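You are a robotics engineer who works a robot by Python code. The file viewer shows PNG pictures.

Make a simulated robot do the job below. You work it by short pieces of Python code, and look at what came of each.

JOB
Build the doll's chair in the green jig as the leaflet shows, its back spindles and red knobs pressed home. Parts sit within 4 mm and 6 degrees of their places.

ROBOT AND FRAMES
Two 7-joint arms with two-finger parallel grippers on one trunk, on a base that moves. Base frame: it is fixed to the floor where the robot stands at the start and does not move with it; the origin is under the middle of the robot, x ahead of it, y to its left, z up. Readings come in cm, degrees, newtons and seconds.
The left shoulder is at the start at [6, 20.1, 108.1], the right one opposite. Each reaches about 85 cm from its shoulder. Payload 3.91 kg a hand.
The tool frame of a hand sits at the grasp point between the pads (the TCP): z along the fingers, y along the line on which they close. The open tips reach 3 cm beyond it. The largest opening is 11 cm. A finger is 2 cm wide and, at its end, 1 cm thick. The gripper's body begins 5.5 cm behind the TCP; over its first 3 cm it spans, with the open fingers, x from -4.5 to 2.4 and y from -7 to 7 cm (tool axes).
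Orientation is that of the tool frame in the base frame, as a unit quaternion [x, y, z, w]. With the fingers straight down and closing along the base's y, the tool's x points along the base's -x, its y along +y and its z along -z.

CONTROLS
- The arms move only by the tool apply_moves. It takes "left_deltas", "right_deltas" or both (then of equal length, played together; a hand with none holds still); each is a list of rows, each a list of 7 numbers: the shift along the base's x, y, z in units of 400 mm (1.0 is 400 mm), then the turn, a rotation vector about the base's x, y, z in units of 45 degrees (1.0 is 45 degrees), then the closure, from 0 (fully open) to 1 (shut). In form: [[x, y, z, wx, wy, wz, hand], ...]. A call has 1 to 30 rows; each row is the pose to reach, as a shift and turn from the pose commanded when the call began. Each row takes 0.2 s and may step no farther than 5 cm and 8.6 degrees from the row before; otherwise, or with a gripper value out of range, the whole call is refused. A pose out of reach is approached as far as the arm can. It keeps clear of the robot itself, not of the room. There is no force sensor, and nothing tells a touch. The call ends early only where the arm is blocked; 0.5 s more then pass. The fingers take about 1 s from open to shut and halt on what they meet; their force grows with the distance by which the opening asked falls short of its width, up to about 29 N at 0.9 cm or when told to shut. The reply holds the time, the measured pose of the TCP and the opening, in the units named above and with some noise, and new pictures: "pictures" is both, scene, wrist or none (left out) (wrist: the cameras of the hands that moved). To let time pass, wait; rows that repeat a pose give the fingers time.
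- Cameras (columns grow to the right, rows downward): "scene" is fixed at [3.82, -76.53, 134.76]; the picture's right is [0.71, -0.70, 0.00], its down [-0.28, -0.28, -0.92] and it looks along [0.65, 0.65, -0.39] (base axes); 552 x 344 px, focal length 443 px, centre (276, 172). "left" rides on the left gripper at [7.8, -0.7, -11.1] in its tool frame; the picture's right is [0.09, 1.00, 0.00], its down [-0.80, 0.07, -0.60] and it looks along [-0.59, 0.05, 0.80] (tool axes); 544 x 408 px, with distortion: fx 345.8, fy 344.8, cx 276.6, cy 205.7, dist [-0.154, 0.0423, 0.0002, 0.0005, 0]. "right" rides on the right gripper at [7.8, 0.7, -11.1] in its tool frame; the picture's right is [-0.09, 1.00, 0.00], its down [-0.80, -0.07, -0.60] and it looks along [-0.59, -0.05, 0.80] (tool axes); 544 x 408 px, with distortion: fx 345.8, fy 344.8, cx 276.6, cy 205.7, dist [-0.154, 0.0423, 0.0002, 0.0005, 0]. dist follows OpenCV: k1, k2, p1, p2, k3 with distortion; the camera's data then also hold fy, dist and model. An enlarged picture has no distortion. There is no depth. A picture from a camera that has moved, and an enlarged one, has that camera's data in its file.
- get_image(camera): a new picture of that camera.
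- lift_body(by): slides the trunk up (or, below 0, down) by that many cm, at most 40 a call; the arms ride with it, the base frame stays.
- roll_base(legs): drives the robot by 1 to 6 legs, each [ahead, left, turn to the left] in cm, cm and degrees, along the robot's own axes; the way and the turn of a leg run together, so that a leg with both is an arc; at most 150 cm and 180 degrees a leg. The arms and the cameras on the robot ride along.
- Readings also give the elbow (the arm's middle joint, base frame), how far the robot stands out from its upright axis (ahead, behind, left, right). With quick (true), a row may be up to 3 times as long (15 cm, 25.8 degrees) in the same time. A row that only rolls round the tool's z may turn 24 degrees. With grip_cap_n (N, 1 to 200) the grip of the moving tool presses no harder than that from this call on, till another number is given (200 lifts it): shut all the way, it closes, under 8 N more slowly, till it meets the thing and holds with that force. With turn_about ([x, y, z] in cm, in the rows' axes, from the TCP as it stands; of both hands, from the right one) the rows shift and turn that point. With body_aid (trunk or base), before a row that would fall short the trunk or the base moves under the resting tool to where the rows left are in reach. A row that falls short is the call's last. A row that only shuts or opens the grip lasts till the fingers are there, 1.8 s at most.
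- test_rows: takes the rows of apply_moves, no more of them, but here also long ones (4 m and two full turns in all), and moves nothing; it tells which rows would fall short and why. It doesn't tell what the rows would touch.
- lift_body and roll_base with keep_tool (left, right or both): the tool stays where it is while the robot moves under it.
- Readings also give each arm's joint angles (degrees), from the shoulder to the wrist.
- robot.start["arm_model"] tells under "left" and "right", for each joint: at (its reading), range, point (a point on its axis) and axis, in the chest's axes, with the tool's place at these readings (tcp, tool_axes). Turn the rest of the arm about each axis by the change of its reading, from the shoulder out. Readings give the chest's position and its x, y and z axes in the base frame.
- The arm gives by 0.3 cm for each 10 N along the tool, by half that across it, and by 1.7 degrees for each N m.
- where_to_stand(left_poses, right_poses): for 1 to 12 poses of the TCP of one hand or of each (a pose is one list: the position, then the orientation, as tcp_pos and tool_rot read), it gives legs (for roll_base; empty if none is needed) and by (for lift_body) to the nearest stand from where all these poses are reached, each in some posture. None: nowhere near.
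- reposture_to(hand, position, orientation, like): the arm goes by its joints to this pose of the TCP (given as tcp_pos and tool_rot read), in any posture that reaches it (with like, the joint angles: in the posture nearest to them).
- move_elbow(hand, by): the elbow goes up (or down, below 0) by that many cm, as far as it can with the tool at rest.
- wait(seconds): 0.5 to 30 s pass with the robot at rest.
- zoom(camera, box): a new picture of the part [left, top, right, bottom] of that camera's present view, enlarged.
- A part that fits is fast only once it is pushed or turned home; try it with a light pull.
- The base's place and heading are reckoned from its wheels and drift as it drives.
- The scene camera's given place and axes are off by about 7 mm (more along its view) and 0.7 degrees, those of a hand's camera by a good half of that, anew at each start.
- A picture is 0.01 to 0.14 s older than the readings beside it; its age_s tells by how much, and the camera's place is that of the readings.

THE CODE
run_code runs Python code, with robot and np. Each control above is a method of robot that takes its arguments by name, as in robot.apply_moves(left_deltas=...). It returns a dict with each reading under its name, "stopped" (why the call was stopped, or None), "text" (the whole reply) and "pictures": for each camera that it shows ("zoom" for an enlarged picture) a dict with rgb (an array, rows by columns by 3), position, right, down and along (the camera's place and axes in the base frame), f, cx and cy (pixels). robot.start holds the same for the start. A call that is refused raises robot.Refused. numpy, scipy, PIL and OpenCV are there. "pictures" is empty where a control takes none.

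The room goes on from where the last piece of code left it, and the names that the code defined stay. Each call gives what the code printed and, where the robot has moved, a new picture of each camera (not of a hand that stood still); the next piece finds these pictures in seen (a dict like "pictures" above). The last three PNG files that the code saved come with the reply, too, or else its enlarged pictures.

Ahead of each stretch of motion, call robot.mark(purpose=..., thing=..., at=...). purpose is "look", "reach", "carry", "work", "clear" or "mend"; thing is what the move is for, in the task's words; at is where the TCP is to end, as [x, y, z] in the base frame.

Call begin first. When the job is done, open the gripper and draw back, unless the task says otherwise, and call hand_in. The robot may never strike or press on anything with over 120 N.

Request:
begin()

```text
The code runs in /workdir/runs/start0.
clock: 0.0
left_tcp_pos: [43.87, 7.62, 111.21]
left_tool_rot: [0.0, 1.0, 0.001, -0.001]
left_opening: 11.0
left_joint angles: [-27.3, 24.8, 0.6, 89.2, -18.4, 76.4, 33.9]
left_elbow: [18.49, 24.43, 139.18]
right_tcp_pos: [36.49, -25.52, 117.52]
right_tool_rot: [0.001, 1.0, 0.0, 0.0]
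right_opening: 11.02
right_joint angles: [7.1, -0.3, 16.9, 97.3, -19.7, 86.6, 11.7]
right_elbow: [5.77, -31.77, 139.84]
trunk travel left (down, up): [-52.5, 6.5]
robot x, y, heading: [-0.18, 0.31, -0.1]
stands out: [49.1, 28.7, 31.5, 38.5]
chest position: [0.16, -0.03, 107.93]
chest axes: [[1.0, 0.0, -0.0014], [0.0, 1.0, 0.0004], [0.0014, -0.0004, 1.0]]
at 0 s; pictures: scene, right, left
```

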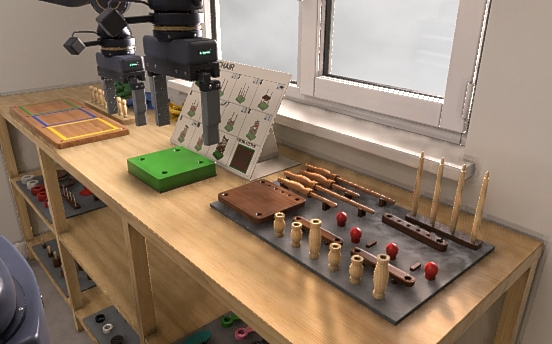

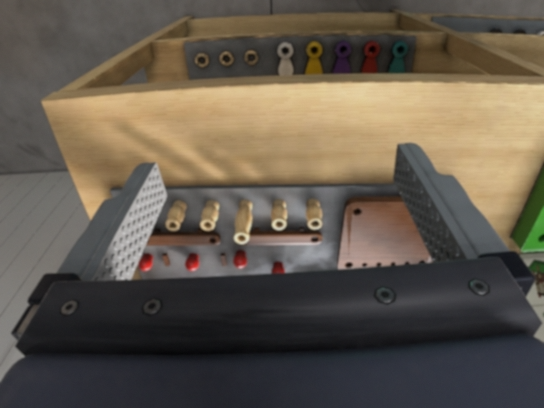

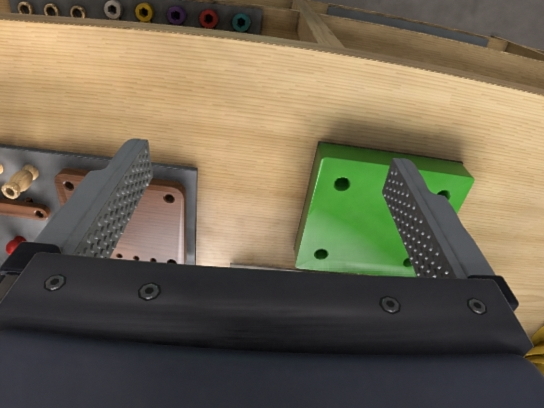

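```python
from PIL import Image
def save(p,name):
    Image.fromarray(p['rgb']).save(name)
r=robot.zoom(camera='scene',box=[165,50,305,190]); p=r['pictures']['zoom']; print(p['rgb'].shape,{k:v for k,v in p.items() if k!='rgb'}); save(p,'a.png')
r=robot.zoom(camera='scene',box=[200,140,510,335]); save(r['pictures']['zoom'],'b.png')
print(robot.start.keys())
print(robot.start['arm_model'])
print({c:{k:v for k,v in p.items() if k!='rgb'} for c,p in robot.start['pictures'].items()})
```

```text
(344, 552, 3) {'position': array([  3.82, -76.53, 134.76]), 'right': array([ 0.7102, -0.704 ,  0.    ]), 'down': array([-0.2775, -0.2799, -0.919 ]), 'along': array([ 0.647 ,  0.6527, -0.3942]), 'f': 1087.6, 'cx': 376.7, 'cy': 299.8, 'age_s': 0.071}
dict_keys(['stopped', 'text', 'clock', 'left_tcp_pos', 'left_tool_rot', 'left_opening', 'left_joint angles', 'left_elbow', 'right_tcp_pos', 'right_tool_rot', 'right_opening', 'right_joint angles', 'right_elbow', 'trunk travel left (down, up)', 'robot x, y, heading', 'stands out', 'chest position', 'chest axes', 'pictures', 'arm_model'])
{'left': {'at': [-27.33, 24.76, 0.61, 89.25, -18.44, 76.38, 33.91], 'range': [[-129.0, 129.0], [-84.0, 118.0], [-147.0, 147.0], [2.0, 152.0], [-164.0, 164.0], [-115.0, 115.0], [-172.0, 172.0]], 'point': [[5.87, 14.66, -15.09], [5.85, 20.19, 0.02], [9.61, 21.52, 9.35], [18.38, 24.62, 31.1], [26.44, 19.2, 28.76], [43.56, 7.7, 23.81], [43.57, 7.69, 16.81]], 'axis': [[-0.0013, 0.3433, 0.9392], [0.4595, 0.8344, -0.3043], [-0.3708, -0.1312, -0.9194], [0.4681, 0.8287, -0.307], [-0.807, 0.5424, 0.2338], [0.558, 0.8299, 0.0006], [-0.0019, 0.0005, 1.0]], 'slides': [False, False, False, False, False, False, False], 'tcp': [43.59, 7.69, 3.31], 'tool_axes': [[-1.0, 0.0, -0.0019], [0.0, 1.0, -0.0005], [0.0019, -0.0005, -1.0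]]}, 'right': {'at': [7.14, -0.27, 16.93, 97.27, -19.73, 86.62, 11.71], 'range': [[-129.0, 129.0], [-84.0, 118.0], [-147.0, 147.0], [2.0, 152.0], [-164.0, 164.0], [-115.0, 115.0], [-172.0, 172.0]], 'point': [[5.87, -14.58, -15.08], [5.85, -20.09, 0.04], [5.79, -23.56, 9.57], [5.64, -31.65, 31.8], [15.41, -29.65, 31.25], [36.16, -25.41, 30.07], [36.19, -25.41, 23.07]], 'axis': [[0.0013, 0.3425, -0.9395], [0.1238, 0.9322, 0.34], [-0.006, -0.342, 0.9397], [-0.1705, 0.9263, 0.336], [0.9782, 0.2002, -0.0555], [-0.2005, 0.9797, -0.0012], [0.0036, -0.0005, -1.0]], 'slides': [False, False, False, False, False, False, False], 'tcp': [36.24, -25.42, 9.57], 'tool_axes': [[-1.0, 0.0024, -0.0036], [0.0024, 1.0, -0.0005], [0.0036, -0.0005, -1.0]]}}
{'scene': {'position': array([  3.82, -76.53, 134.76]), 'right': array([ 0.7102, -0.704 ,  0.    ]), 'down': array([-0.2775, -0.2799, -0.919 ]), 'along': array([ 0.647 ,  0.6527, -0.3942]), 'f': 442.6, 'cx': 276.0, 'cy': 172.0, 'age_s': 0.071}, 'right': {'position': array([ 28.81, -24.94, 128.66]), 'right': array([9.170e-02, 9.958e-01, 5.000e-04]), 'down': array([ 0.8005, -0.074 ,  0.5948]), 'along': array([ 0.5923, -0.0541, -0.8039]), 'f': 345.8, 'cx': 276.6, 'cy': 205.7, 'fy': 344.8, 'dist': array([-0.154 ,  0.0423,  0.0002,  0.0005,  0.    ]), 'model': 'radial', 'age_s': 0.025}, 'left': {'position': array([ 36.28,   6.8 , 122.46]), 'right': array([-0.0861,  0.9963,  0.0014]), 'down': array([0.8024, 0.0685, 0.5929]), 'along': array([ 0.5906,  0.0521, -0.8053]), 'f': 345.8, 'cx': 276.6, 'cy': 205.7, 'fy': 344.8, 'dist': array([-0.154 ,  0.0423,  0.0002,  0.0005,  0.    ]), 'model': 'radial', 'age_s': 0.05}}
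at 0 s; pictures: a.png, b.png
```

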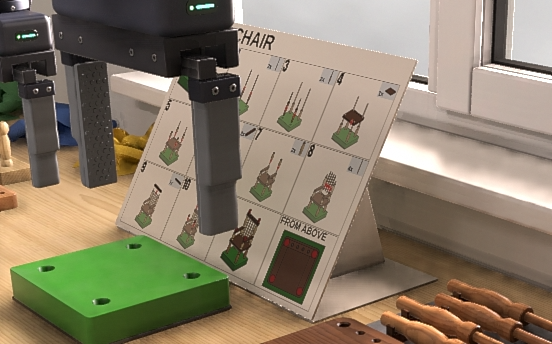

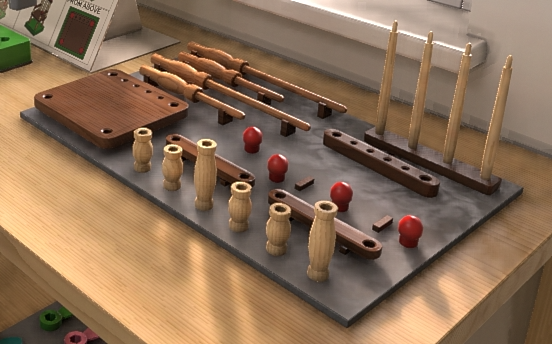

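```python
def Z(cam,box,name=None,up=2):
    r=robot.zoom(camera=cam,box=box); p=r['pictures']['zoom']
    if name:
        im=Image.fromarray(p['rgb']); im=im.resize((im.width*up,im.height*up),Image.LANCZOS); im.save(name)
    return p
Z('scene',[210,55,302,112],'a.png'); Z('scene',[200,95,292,152],'b.png'); Z('scene',[170,125,262,182],'c.png')
```

```text
at 0 s; pictures: a.png, b.png, c.png
```

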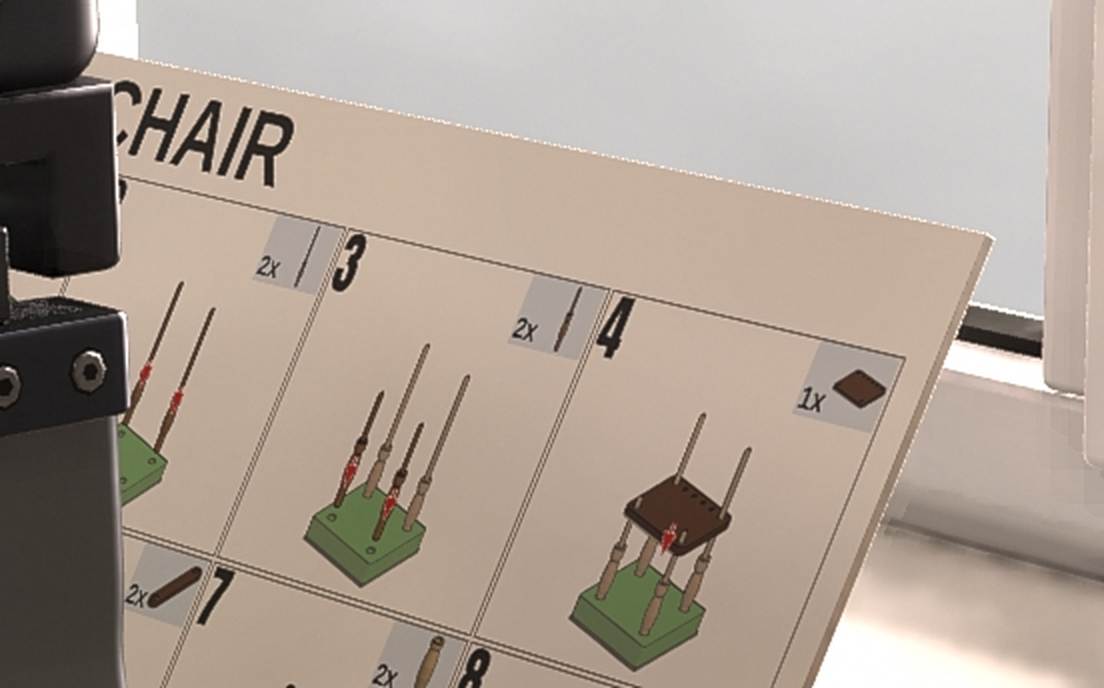

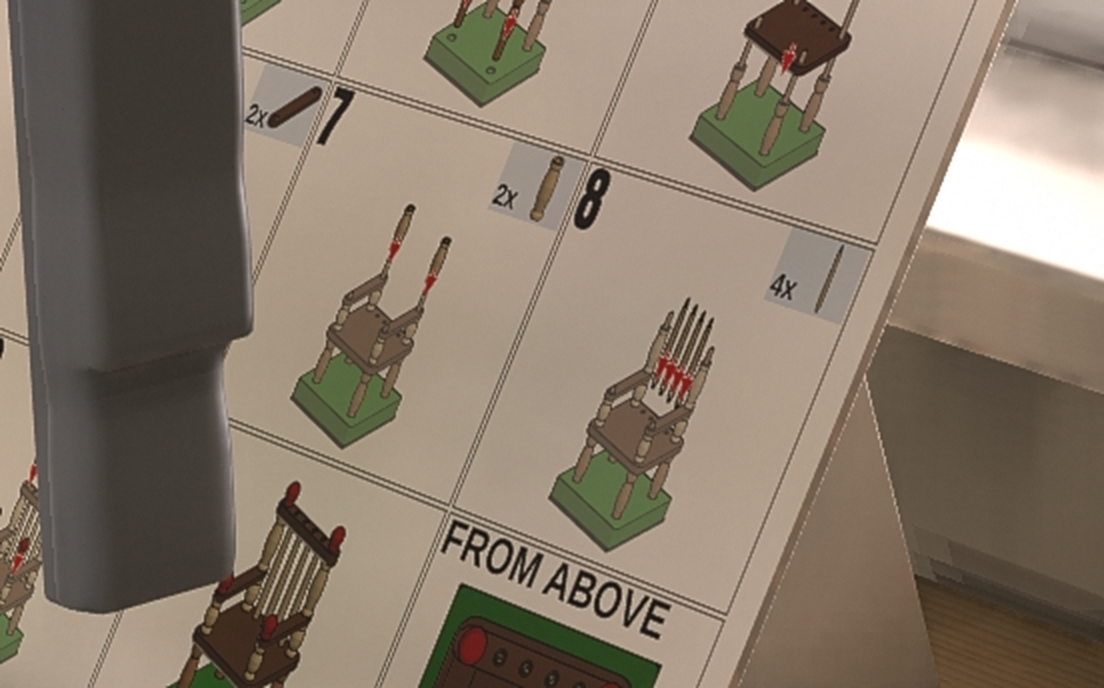

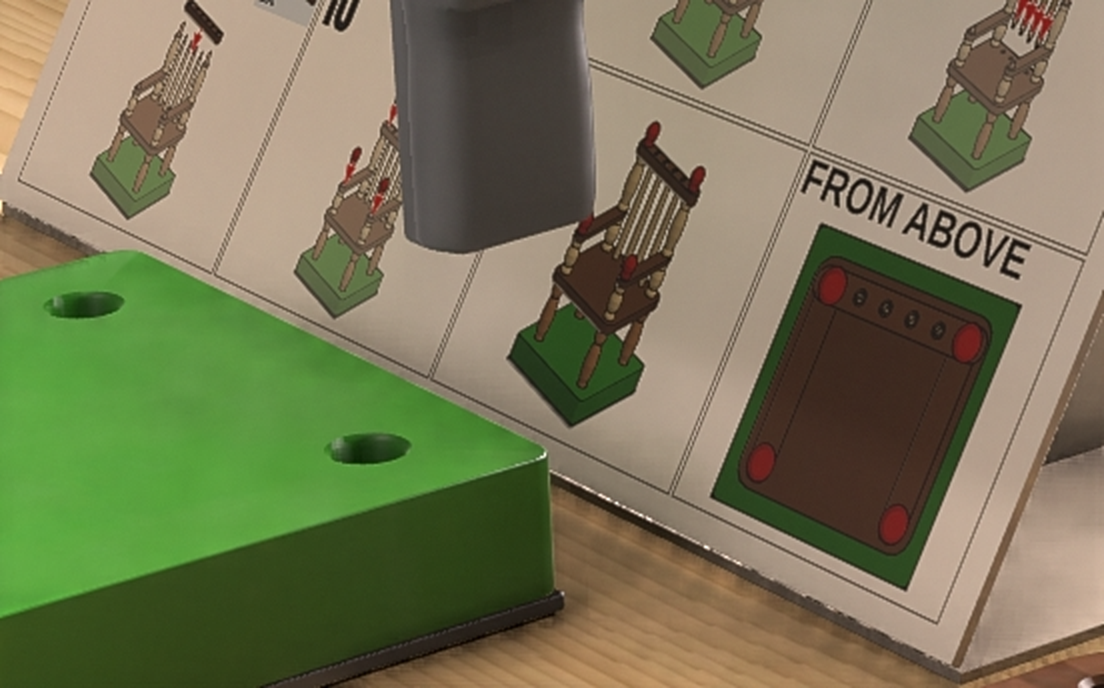

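```python
S={}
S['posts']=Z('scene',[268,155,408,225],'a.png'); S['jig']=Z('scene',[120,135,222,198],'b.png'); S['l5']=Z('scene',[165,80,230,150],'c.png')
```

```text
at 0 s; pictures: a.png, b.png, c.png
```

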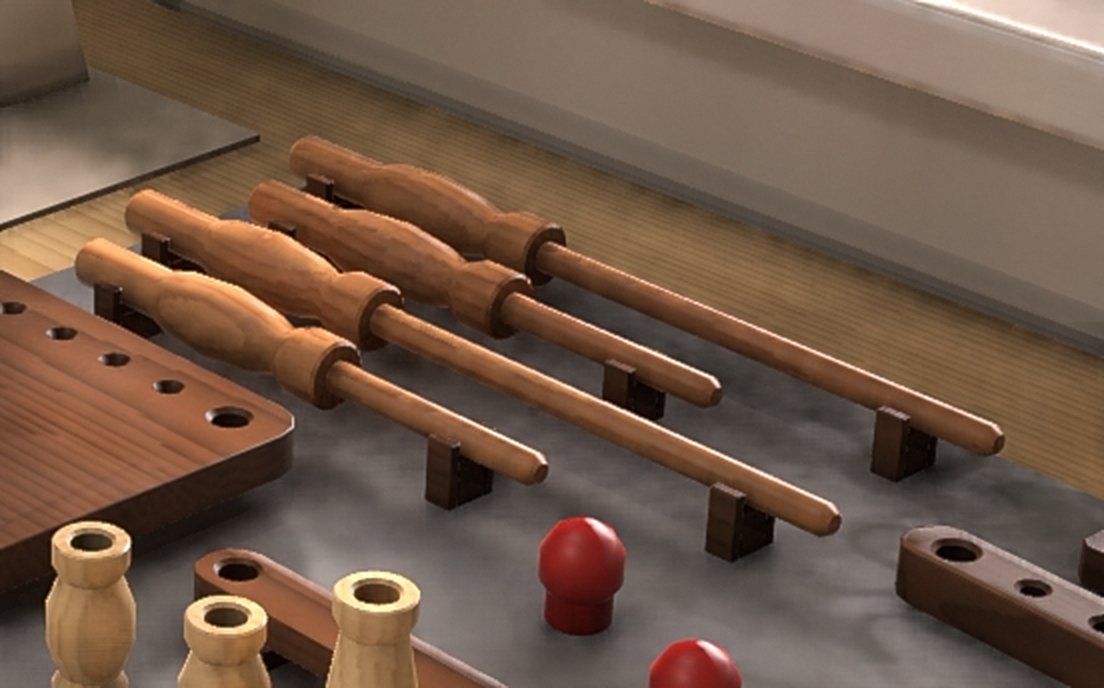

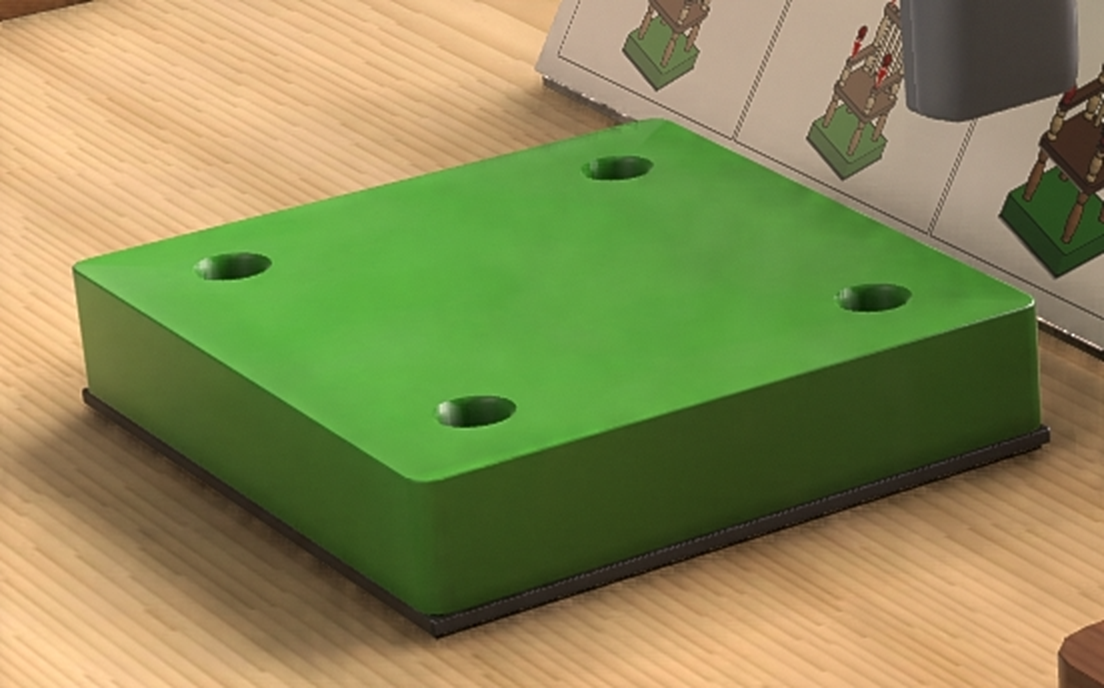

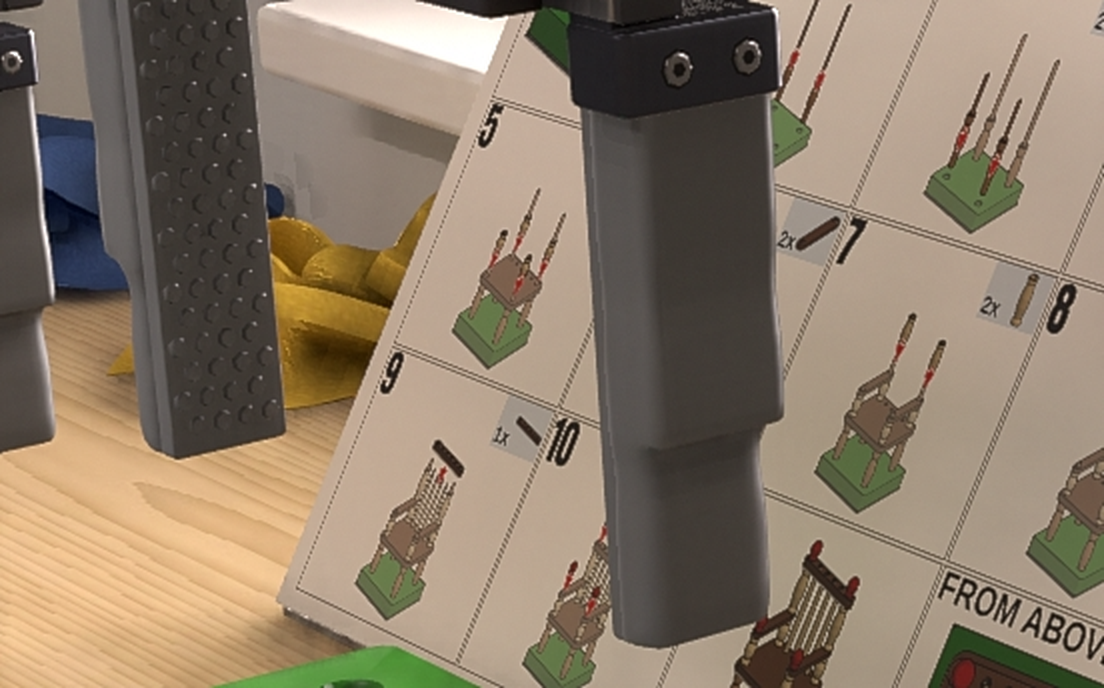

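```python
S['seat']=Z('scene',[210,170,320,238],'a.png'); S['sl']=Z('scene',[265,200,425,305],'b.png'); S['sp']=Z('scene',[365,145,505,285],'c.png')
```

```text
at 0 s; pictures: a.png, b.png, c.png
```

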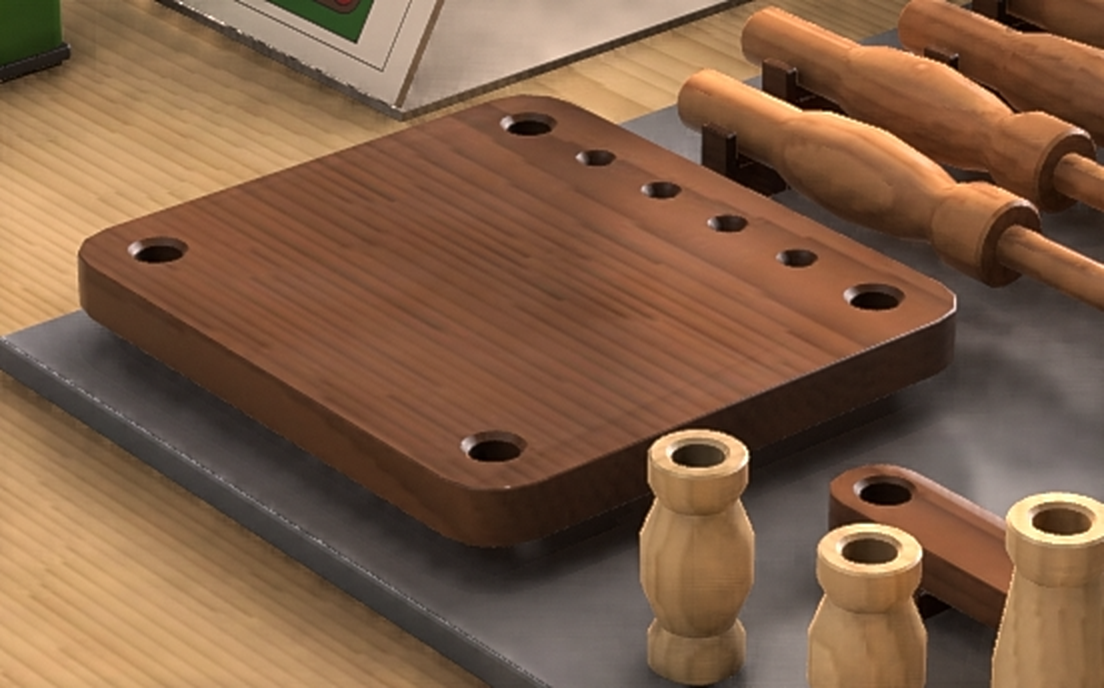

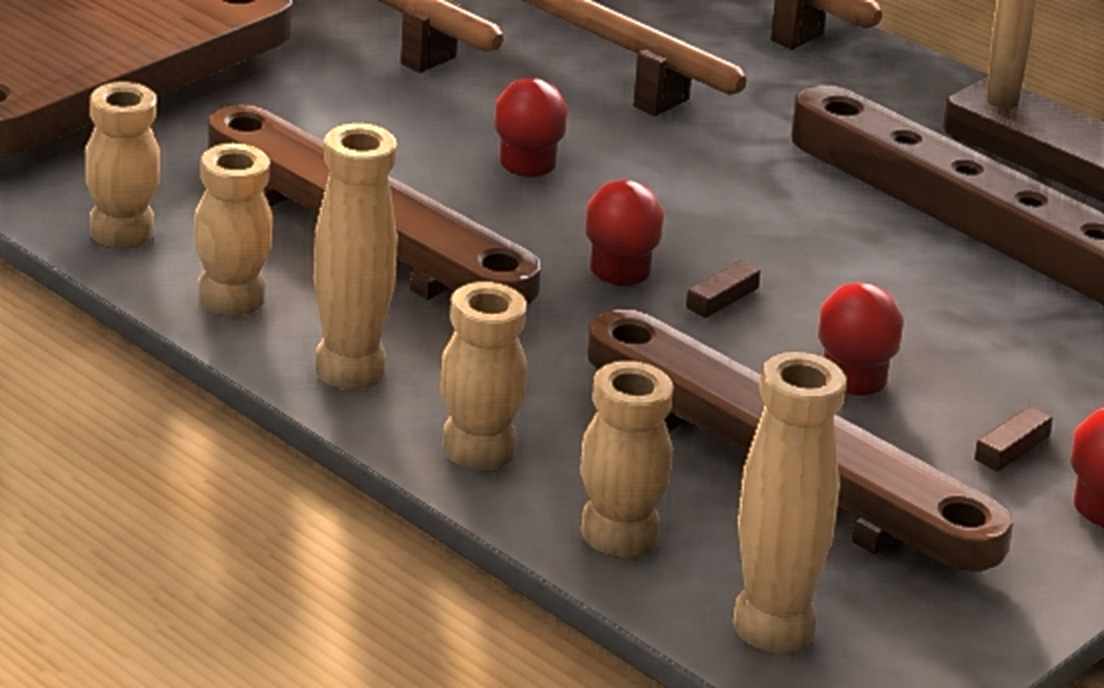

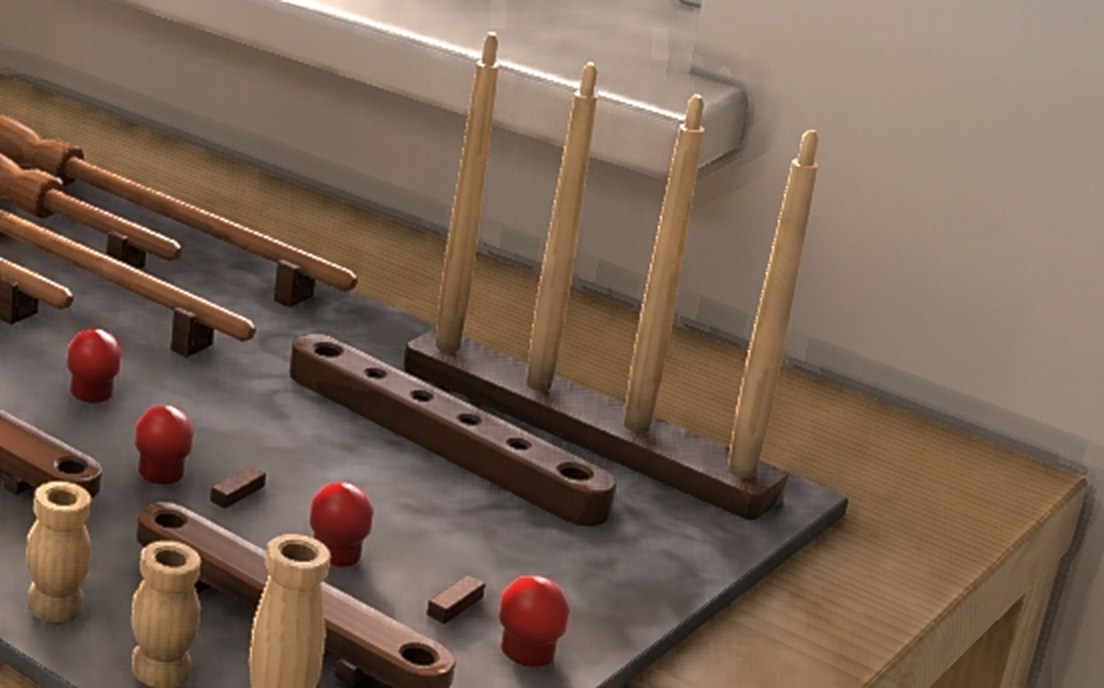

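```python
S['Ljig']=Z('left',[290,135,490,285],'a.png'); S['Lseat']=Z('left',[0,140,200,290],'b.png'); S['Rtray']=Z('right',[130,170,450,290],'c.png')
for k in ['Ljig','Lseat','Rtray']:
    print(k,S[k]['rgb'].shape,{a:v for a,v in S[k].items() if a!='rgb'})
```

```text
Ljig (410, 544, 3) {'position': array([ 36.28,   6.8 , 122.46]), 'right': array([-0.0861,  0.9963,  0.0014]), 'down': array([0.8024, 0.0685, 0.5929]), 'along': array([ 0.5906,  0.0521, -0.8053]), 'f': 875.9, 'cx': -34.1, 'cy': 193.0, 'age_s': 0.05}
Lseat (410, 544, 3) {'position': array([ 36.28,   6.8 , 122.46]), 'right': array([-0.0861,  0.9963,  0.0014]), 'down': array([0.8024, 0.0685, 0.5929]), 'along': array([ 0.5906,  0.0521, -0.8053]), 'f': 813.6, 'cx': 725.6, 'cy': 180.1, 'age_s': 0.05}
Rtray (410, 544, 3) {'position': array([ 28.81, -24.94, 128.66]), 'right': array([9.170e-02, 9.958e-01, 5.000e-04]), 'down': array([ 0.8005, -0.074 ,  0.5948]), 'along': array([ 0.5923, -0.0541, -0.8039]), 'f': 562.6, 'cx': 247.8, 'cy': 162.9, 'age_s': 0.025}
at 0 s; pictures: a.png, b.png, c.png
```

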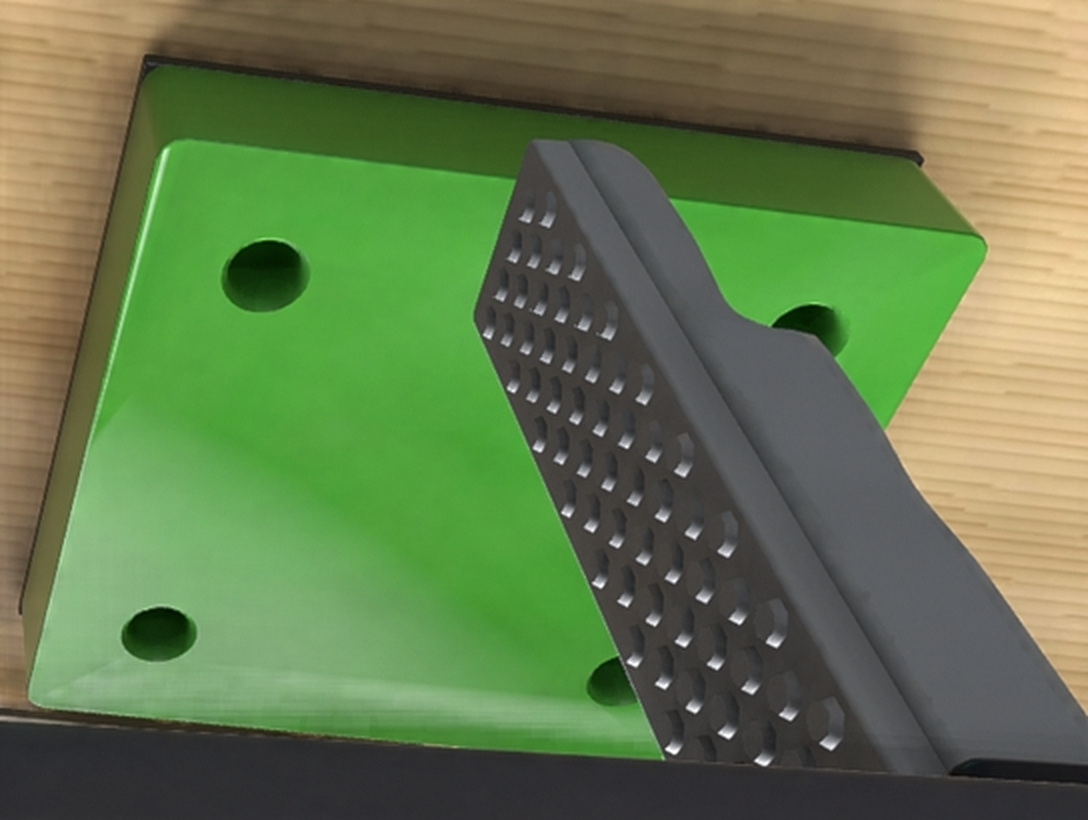

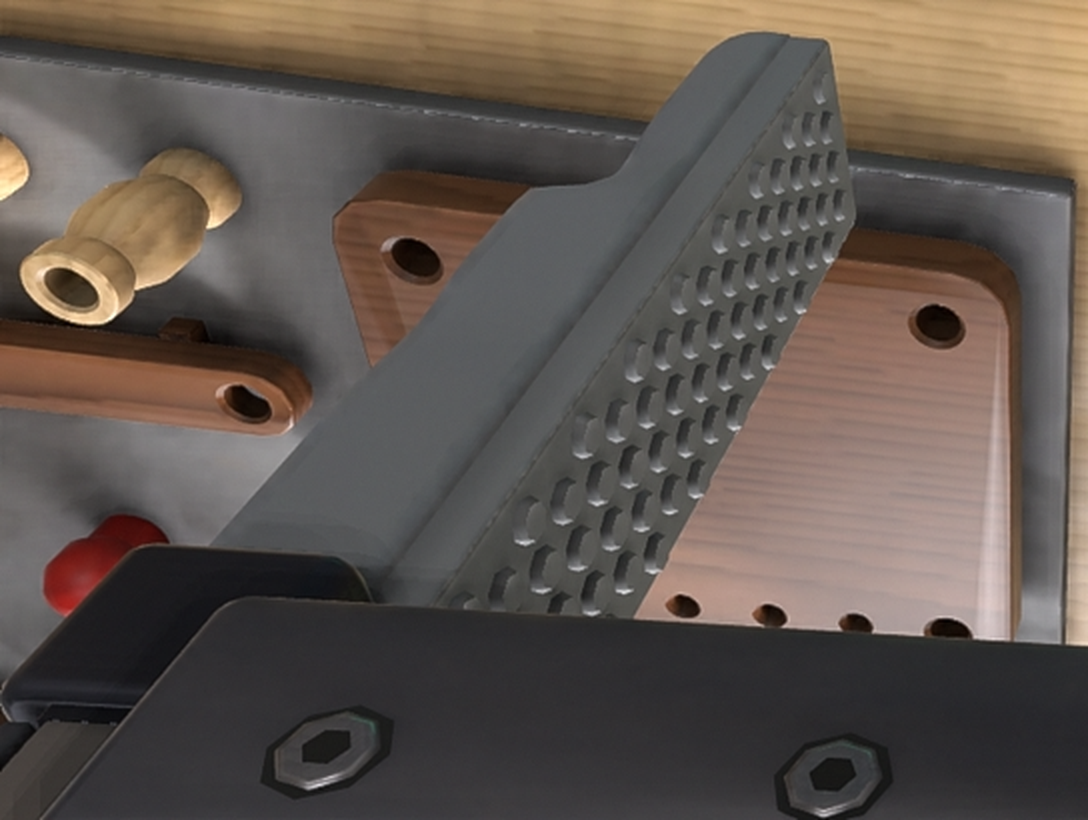

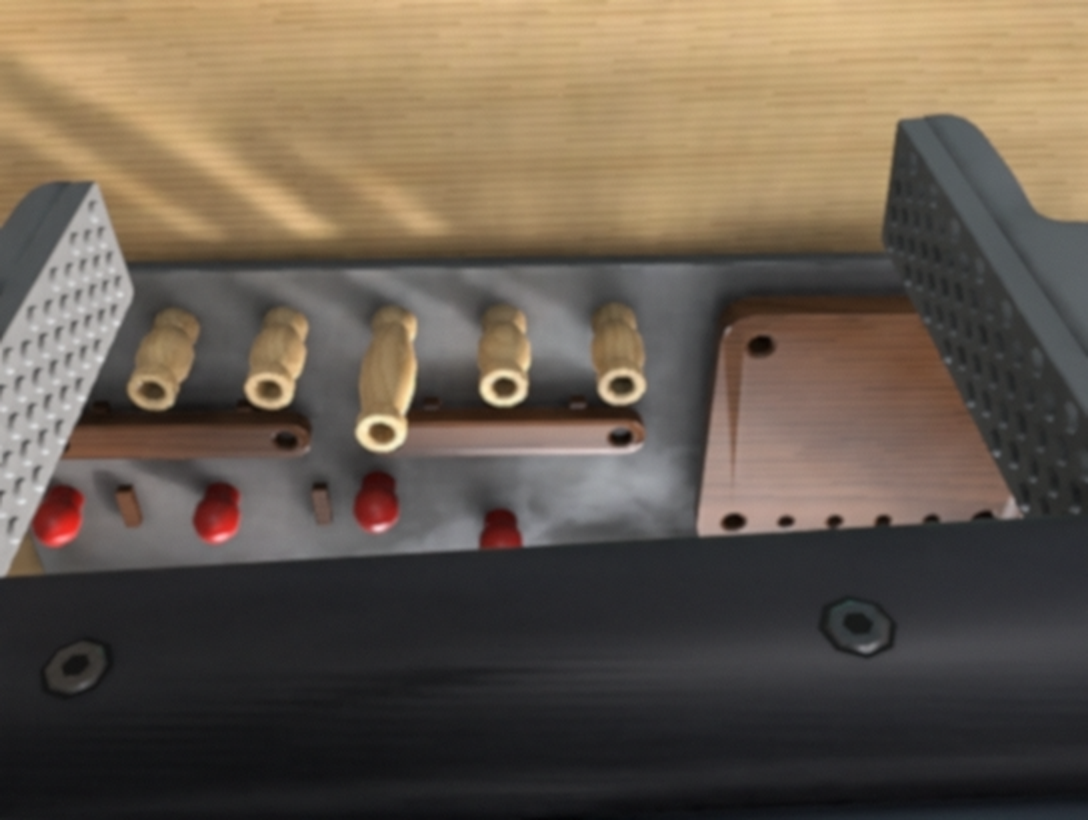

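```python
import cv2
from scipy.spatial.transform import Rotation as R
from scipy.optimize import least_squares
np.set_printoptions(precision=2,suppress=True,linewidth=150)
def ray(p,u,v,up=2):
    u=(u+0.5)/up-0.5; v=(v+0.5)/up-0.5
    if 'dist' in p:
        K=np.array([[p['f'],0,p['cx']],[0,p['fy'],p['cy']],[0,0,1.]])
        x,y=cv2.undistortPoints(np.array([[[u,v]]],float),K,np.array(p['dist']))[0,0]
    else:
        x=(u-p['cx'])/p['f']; y=(v-p['cy'])/p['f']
    d=x*p['right']+y*p['down']+p['along']
    return np.array(p['position'],float),d/np.linalg.norm(d)
def tri(*rays):
    A=np.zeros((3,3));b=np.zeros(3)
    for o,d in rays:
        M=np.eye(3)-np.outer(d,d);A+=M;b+=M@o
    X=np.linalg.solve(A,b)
    return X,[round(float(np.linalg.norm(np.cross(X-o,d))),2) for o,d in rays]
def onz(r,z):
    o,d=r; return o+d*(z-o[2])/d[2]
print('jig FR',tri(ray(S['jig'],476,411),ray(S['Ljig'],265,275)))
print('jig FL',tri(ray(S['jig'],233,266),ray(S['Ljig'],810,338)))
print('jig BR',tri(ray(S['jig'],873,297),ray(S['Ljig'],159,633)))
print('jig BL',tri(ray(S['jig'],617,168),ray(S['Ljig'],622,681)))
print('seat FL',tri(ray(S['seat'],157,250),ray(S['Lseat'],937,326)))
print('seat FR',tri(ray(S['seat'],493,447),ray(S['Lseat'],412,260),ray(S['Rtray'],761,346)))
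print('seat FR',tri(ray(S['Lseat'],412,260),ray(S['Rtray'],761,346)))
print('seat BL',tri(ray(S['seat'],528,124),ray(S['Lseat'],947,630)))
print('seat BR',tri(ray(S['seat'],873,297),ray(S['Rtray'],734,522)))
print('sl1',tri(ray(S['sl'],123,98),ray(S['Lseat'],72,288),ray(S['Rtray'],621,385)))
print('sl1',tri(ray(S['Lseat'],72,288),ray(S['Rtray'],621,385)))
for n,a,b in [('sl2',(235,161),(504,386)),('sl3',(360,141),(381,432)),('sl4',(488,302),(269,389)),('sl5',(633,383),(153,390))]:
    print(n,tri(ray(S['sl'],*a),ray(S['Rtray'],*b)))
print('arm1 L',tri(ray(S['sl'],243,122),ray(S['Lseat'],247,403),ray(S['Rtray'],621,436)))
print('tray corner',tri(ray(S['seat'],0,338),ray(S['Lseat'],1073,190)))
print('jig base corner',tri(ray(S['jig'],437,636),ray(S['Ljig'],146,56)))
```

```text
jig FR (array([55.76, 15.69, 90.88]), [0.11, 0.11])
jig FL (array([56.38, 27.94, 90.87]), [0.1, 0.1])
jig BR (array([66.54, 15.16, 90.81]), [0.07, 0.07])
jig BL (array([67.07, 27.18, 90.91]), [0.11, 0.11])
seat FL (array([59.92, -3.62, 90.06]), [0.11, 0.11])
seat FR (array([ 59.2 , -15.98,  90.  ]), [0.26, 0.11, 0.3])
seat FR (array([ 59.57, -16.15,  89.67]), [0.08, 0.08])
seat BL (array([70.67, -4.46, 89.98]), [0.03, 0.03])
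seat BR (array([ 69.56, -17.06,  90.35]), [0.23, 0.23])
sl1 (array([ 58.99, -22.19,  92.29]), [0.24, 0.15, 0.3])
sl1 (array([ 59.39, -22.44,  91.89]), [0.06, 0.06])
sl2 (array([ 58.3 , -27.27,  92.59]), [0.16, 0.16])
sl3 (array([ 57.97, -32.15,  95.33]), [0.13, 0.13])
sl4 (array([ 57.64, -37.03,  92.53]), [0.13, 0.13])
sl5 (array([ 57.36, -41.9 ,  92.43]), [0.1, 0.1])
arm1 L (array([ 64.59, -22.06,  89.25]), [0.25, 0.14, 0.31])
tray corner (array([57.42, -0.71, 87.58]), [0.02, 0.02])
jig base corner (array([52.7 , 13.03, 87.05]), [0.13, 0.13])
at 0 s; pictures: none, as the robot has not moved
```

```python
sc=robot.start['pictures']['scene']
def hz(r,xy):
    o,d=r; t=np.dot(np.array(xy)-o[:2],d[:2])/np.dot(d[:2],d[:2]); return o+t*d
zt=87.9
print('tray corners',onz(ray(S['seat'],0,338),zt),onz(ray(S['sp'],847,497),zt),onz(ray(sc,394,320,1),zt))
print('table edge',[onz(ray(sc,u,v,1),87.1) for u,v in [(290,343),(135,222),(543,240)]])
P=S['posts']
for n,f,c,t,sup in [('p1',(84,262),(338,376),(541,468),(449,508)),('p2',(134,212),(381,318),(832,519),(733,561)),('p3',(257,203),(510,305),(713,391),None),('p4',(297,158),(546,255),(997,439),(897,481))]:
    if sup: 
        s=onz(ray(P,*sup),zt);print(' sup',s)
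    for z in (90.3,90.6):
        a,b,cc=onz(ray(P,*f),z),onz(ray(P,*c),z),onz(ray(P,*t),z)
        print(n,a,b,cc,np.linalg.norm(a-b),np.linalg.norm(cc-b))
print('support top',hz(ray(P,449,449),onz(ray(P,449,508),zt)[:2]))
P=S['sl']
for n,b,t in [('k1',(527,161),(532,79)),('k2',(620,267),(626,180)),('k3',(857,377),(862,283))]:
    B=onz(ray(P,*b),zt);print(n,B,hz(ray(P,*t),B[:2]))
for n,b,t in [('s1',(122,232),(123,98)),('s2',(232,298),(235,161)),('s3',(351,372),(360,141)),('s4',(480,452),(488,302)),('s5',(620,537),(633,383)),('s6',(775,630),(803,374))]:
    B=onz(ray(P,*b),zt);print(n,B,hz(ray(P,*t),B[:2]))
for n,a,b in [('arm1',(243,122),(499,261)),('arm2',(631,332),(963,512))]:
    print(n,onz(ray(P,*a),89.5),onz(ray(P,*b),89.5))
P=S['sp']
B=onz(ray(P,528,648),zt);print('k4',B,hz(ray(P,534,576),B[:2]))
print('rail bottom corner',onz(ray(P,585,524),zt), 'holes',[onz(ray(P,*a),89.7) for a in [(327,349),(572,471)]],hz(ray(P,587,492),onz(ray(P,585,524),zt)[:2]))
B=onz(ray(P,752,518),zt);T=hz(ray(P,754,497),B[:2]);print('rack',B,T)
for b,s,t in [((448,346),(487,64),(491,32)),((539,386),(586,95),(591,62)),((638,426),(692,128),(697,94)),((741,472),(804,164),(811,129))]:
    B=onz(ray(P,*b),T[2]);print('spindle',B,hz(ray(P,*s),B[:2]),hz(ray(P,*t),B[:2]))
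P=S['seat']
print('leaflet base corner',onz(ray(P,402,118),87.2))
print('leaflet',onz(ray(S['l5'],285,615),87.2), hz(ray(sc,292,74,1),[86,5]))
print('wall', onz(ray(S['sp'],1085,478),87.1),onz(ray(S['sp'],0,80),87.1))
```

```text
tray corners [57.01 -1.24 87.9 ] [ 85.22 -54.49  87.9 ] [ 53.49 -51.72  87.9 ]
table edge [array([ 39.58, -43.31,  87.1 ]), array([41.09,  4.37, 87.1 ]), array([ 95.76, -60.06,  87.1 ])]
 sup [ 73.04 -22.19  87.9 ]
p1 [73.94 -6.69 90.3 ] [ 73.47 -17.56  90.3 ] [ 73.09 -25.27  90.3 ] 10.877728562373749 7.716131489579465
p1 [73.47 -7.17 90.6 ] [ 73.   -17.96  90.6 ] [ 72.62 -25.61  90.6 ] 10.804329584220074 7.664065825007405
 sup [ 76.2  -29.64  87.9 ]
p2 [77.86 -5.06 90.3 ] [ 77.37 -15.86  90.3 ] [ 76.27 -32.56  90.3 ] 10.815168038333258 16.72915162347838
p2 [77.36 -5.54 90.6 ] [ 76.87 -16.27  90.6 ] [ 75.78 -32.85  90.6 ] 10.742191195969344 16.616269358812538
p3 [81.2  -7.34 90.3 ] [ 80.85 -18.01  90.3 ] [ 80.37 -25.78  90.3 ] 10.667370898136616 7.792749045333909
p3 [80.68 -7.81 90.6 ] [ 80.33 -18.4   90.6 ] [ 79.85 -26.13  90.6 ] 10.595391337420434 7.740166393206153
 sup [ 83.45 -30.2   87.9 ]
p4 [84.96 -5.72 90.3 ] [ 84.56 -16.47  90.3 ] [ 83.51 -33.14  90.3 ] 10.75967452305821 16.704648453213178
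p4 [84.41 -6.2  90.6 ] [ 84.02 -16.88  90.6 ] [ 82.97 -33.44  90.6 ] 10.68707213086483 16.591931527078145
support top [ 72.99 -22.12  89.77]
k1 [ 70.74 -28.48  87.9 ] [ 70.73 -28.47  90.88]
k2 [ 67.66 -34.35  87.9 ] [ 67.64 -34.32  90.91]
k3 [ 67.66 -42.51  87.9 ] [ 67.58 -42.36  90.97]
s1 [ 58.43 -22.38  87.9 ] [ 58.44 -22.4   92.58]
s2 [ 58.11 -27.29  87.9 ] [ 58.11 -27.29  92.54]
s3 [ 57.69 -32.28  87.9 ] [ 57.68 -32.27  95.38]
s4 [ 57.28 -37.23  87.9 ] [ 57.26 -37.21  92.67]
s5 [ 56.94 -42.11  87.9 ] [ 56.93 -42.11  92.65]
s6 [ 56.62 -47.02  87.9 ] [ 56.61 -47.    95.42]
arm1 [ 64.02 -22.25  89.5 ] [ 63.24 -33.11  89.5 ]
arm2 [ 62.91 -38.02  89.5 ] [ 62.15 -48.81  89.5 ]
k4 [ 67.28 -50.37  87.9 ] [ 67.21 -50.2   90.87]
rail bottom corner [ 76.11 -48.13  87.9 ] holes [array([ 78.17, -35.22,  89.7 ]), array([ 76.44, -47.16,  89.7 ])] [ 76.06 -48.02  89.31]
rack [ 81.09 -52.49  87.9 ] [ 81.07 -52.41  88.83]
spindle [ 83.59 -37.99  88.83] [ 83.59 -37.98 102.03] [ 83.58 -37.96 103.43]
spindle [ 83.16 -42.46  88.83] [ 83.17 -42.48 102.08] [ 83.16 -42.47 103.48]
spindle [ 82.98 -46.87  88.83] [ 82.98 -46.87 102.03] [ 82.97 -46.83 103.44]
spindle [ 82.49 -51.3   88.83] [ 82.49 -51.3  102.08] [ 82.49 -51.29 103.48]
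leaflet base corner [72.71  2.56 87.2 ]
leaflet [74.64 43.37 87.2 ] [ 88.18   2.67 112.84]
wall [ 94.92 -60.37  87.1 ] [97.21 -1.48 87.1 ]
at 0 s; pictures: none, as the robot has not moved
```

```python
S['seatc']=Z('scene',[205,185,297,242],'a.png'); S['front']=Z('scene',[0,150,300,344],'b.png'); S['sill']=Z('scene',[280,90,520,240],'c.png')
AM=robot.start['arm_model']
def fk(hand,q):
    m=AM[hand]; Rm=np.eye(3); t=np.zeros(3); pts=[]
    for i in range(7):
        a=np.array(m['axis'][i]);a=a/np.linalg.norm(a);p=np.array(m['point'][i])
        pts.append(Rm@p+t)
        Ri=R.from_rotvec(a*np.radians(q[i]-m['at'][i])).as_matrix()
        t=t+Rm@(p-Ri@p); Rm=Rm@Ri
    return Rm@np.array(m['tcp'])+t, Rm@np.array(m['tool_axes']).T, pts
def ik(hand,p,Rm,q0,chest):
    lo,hi=np.array(AM[hand]['range']).T
    def f(q):
        P,Q,_=fk(hand,q)
        return np.r_[P+chest-p,20*R.from_matrix(Q@Rm.T).as_rotvec(),0.002*(q-q0)]
    s=least_squares(f,np.clip(q0,lo+1.01,hi-1.01),bounds=(lo+1,hi-1))
    return s.x,np.linalg.norm(s.fun[:6])
for h in ['left','right']:
    P,Q,pts=fk(h,AM[h]['at']); print(h,P,np.linalg.norm(pts[3]-pts[1]),np.linalg.norm(pts[5]-pts[3]))
    q=np.array(AM[h]['at']); d=[]
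    for j4 in (2,10,20,30,40,150):
        q[3]=j4;P,Q,pts=fk(h,q);d.append(np.linalg.norm(pts[5]-pts[1]))
    print(np.array(d))
print(robot.where_to_stand(right_poses=[[84,-19,92,0.7071,0.7071,0,0]])['text'])
print(robot.where_to_stand(right_poses=[[110,-19,100,0,1,0,0]])['text'])
```

```text
left [43.59  7.69  3.31] 33.80225140430738 31.20036698502119
[64.99 64.76 64.02 62.79 61.09 17.02]
right [ 36.24 -25.42   9.57] 33.79904288585699 31.199373391143606
[64.99 64.75 64.01 62.79 61.08 17.01]
legs: [[7.5, -7.5, 0.0], [0.0, 0.0, 60.0]]
by: 0.0
legs: None
by: None
at 0 s; pictures: scene, a.png, b.png, c.png
```

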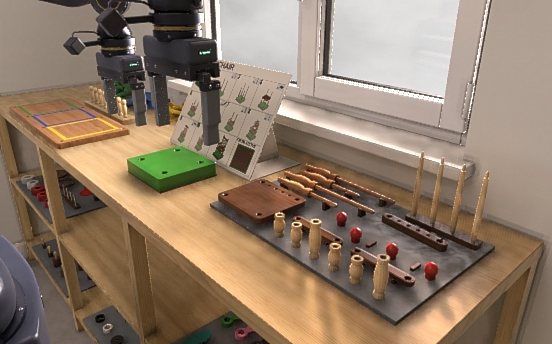

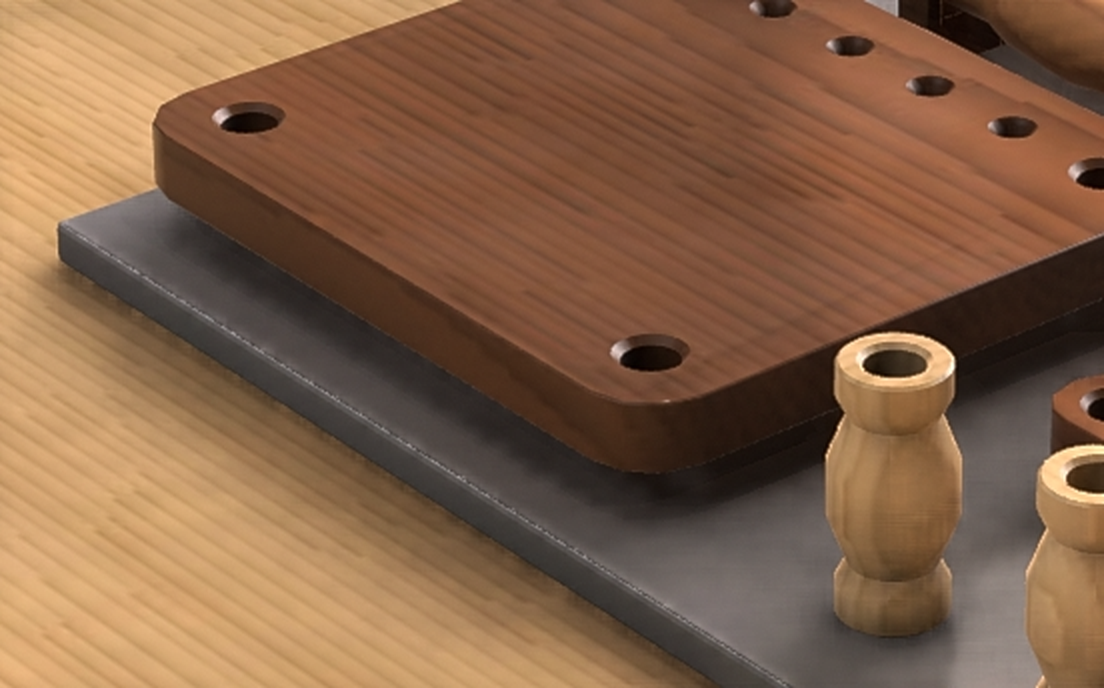

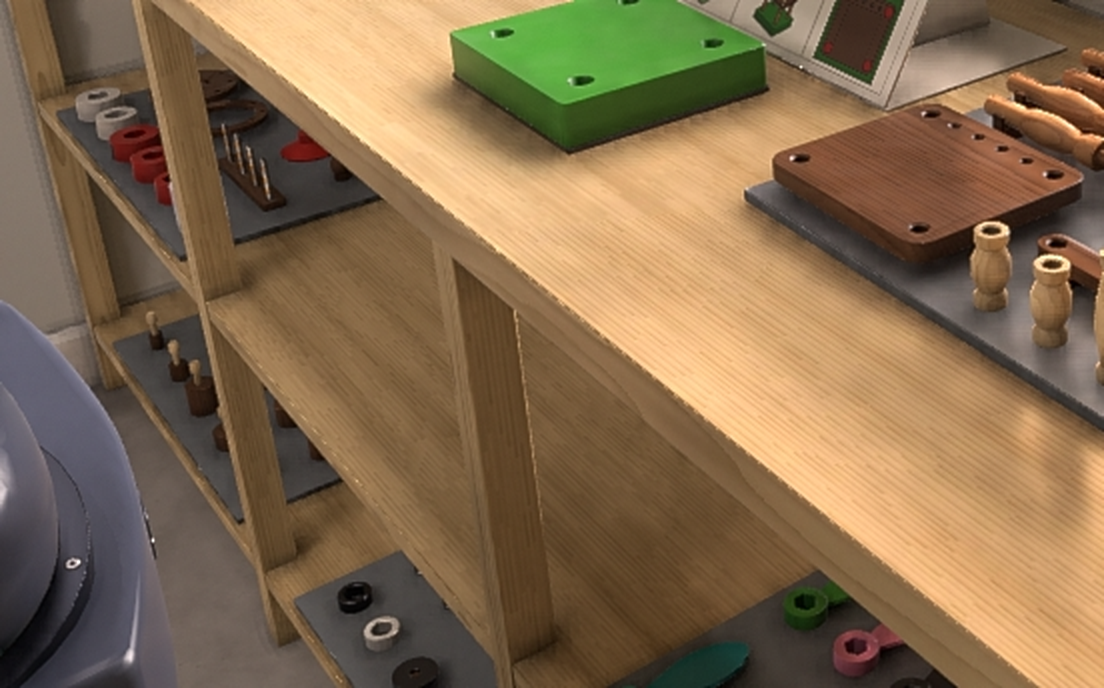

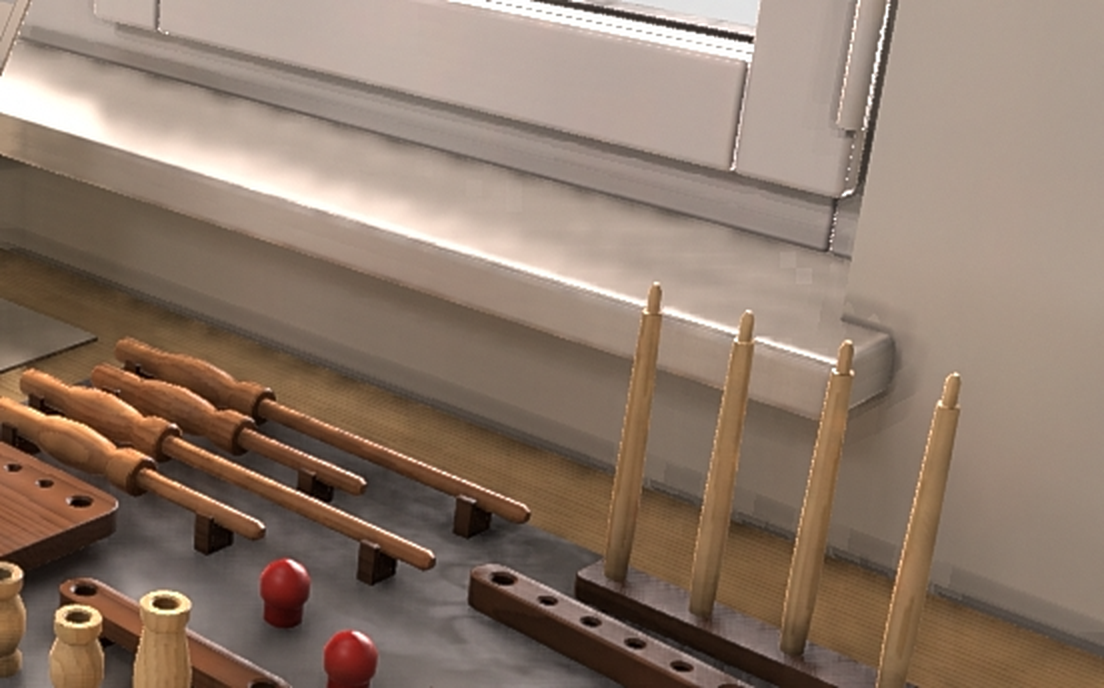

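```python
P=S['front']
print('edge',[onz(ray(P,u,v),87.0) for u,v in [(190,2),(520,268),(1020,660)]])
P=S['sill']
o,d=ray(P,893,335); t=(97-o[0])/d[0]; w=o+t*d; print('sill at wall',w, onz(ray(P,838,362),w[2]),onz(ray(P,0,113),w[2]))
for x in (74,76,78,80,82,84,86,88):
    r=robot.where_to_stand(left_poses=[[x,20,92,0,1,0,0]],right_poses=[[x,-20,92,0,1,0,0]]); print(x,r['legs'],r['by'])
P=S['seatc']
T=onz(ray(P,640,402),90.0);print('seat corner',T,hz(ray(P,640,472),T[:2]))
T=onz(ray(P,60,222),87.7);print('tray corner',T,hz(ray(P,60,259),T[:2]))
print('seat edge',[onz(ray(P,u,v),90.0) for u,v in [(170,147),(580,390),(720,393),(1100,237)]])
print('holes',[onz(ray(P,u,v),90.0) for u,v in [(249,117),(650,353)]])
print('tray edge',[onz(ray(P,u,v),87.7) for u,v in [(60,222),(790,680)]])
```

```text
edge [array([45.29, 62.93, 87.  ]), array([42.18,  1.46, 87.  ]), array([ 40.4 , -42.02,  87.  ])]
sill at wall [ 97.   -43.59  98.73] [ 91.93 -43.21  98.73] [94.1  13.05 98.73]
74 [[7.5, 0.0, 0.0]] 0.0
76 None None
78 None None
80 None None
82 None None
84 None None
86 None None
88 None None
seat corner [ 57.64 -17.05  90.  ] [ 57.62 -17.03  88.62]
tray corner [57.26 -0.9  87.7 ] [57.22 -0.87 86.9 ]
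seat edge [array([57.99, -3.57, 90.  ]), array([ 57.19, -16.01,  90.  ]), array([ 58.83, -17.78,  90.  ]), array([ 67.77, -18.44,  90.  ])]
holes [array([59.86, -3.61, 90.  ]), array([ 58.95, -15.88,  90.  ])]
tray edge [array([57.26, -0.9 , 87.7 ]), array([ 55.83, -22.6 ,  87.7 ])]
at 0 s; pictures: scene
```

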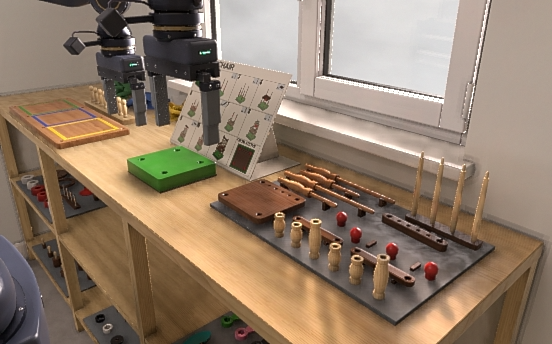

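```python
D=[0,1,0,0]
for name,poses in [('a',[[80,-19,92]+D]),('b',[[82,-19,92]+D]),('c',[[78,-19,92]+D]),('d',[[80,-19,92]+D,[66.8,21.2,118]+D]),('e',[[77.3,-41.2,92]+D,[66.8,21.2,118]+D]),('f',[[77.3,-41.2,92]+D,[67,27.2,122]+D]),('g',[[80,-5,92]+D]),('h',[[86,-19,92]+D]),('i',[[88,-19,92]+D]),('j',[[90,-19,92]+D]),('k',[[82,-5,92]+D])]:
    r=robot.where_to_stand(right_poses=poses); print(name,r['legs'],r['by'])
```

```text
a [[7.5, -7.5, 0.0], [0.0, 0.0, 60.0]] 0.0
b [[7.5, -7.5, 0.0], [0.0, 0.0, 60.0]] 0.0
c [[7.5, 0.0, 0.0], [0.0, 0.0, 60.0]] 0.0
d [[7.5, 7.5, 0.0], [0.0, 0.0, 60.0]] 0.0
e [[7.5, 0.0, 0.0], [0.0, 0.0, 60.0]] 0.0
f [[7.5, 0.0, 0.0], [0.0, 0.0, 60.0]] 0.0
g [[7.5, 0.0, 0.0], [0.0, 0.0, 60.0]] 0.0
h [[7.5, -7.5, 0.0], [0.0, 0.0, 60.0]] 0.0
i [[7.5, -7.5, 0.0], [0.0, 0.0, 60.0]] 0.0
j None None
k [[7.5, 0.0, 0.0], [0.0, 0.0, 60.0]] 0.0
at 0 s; pictures: scene
```

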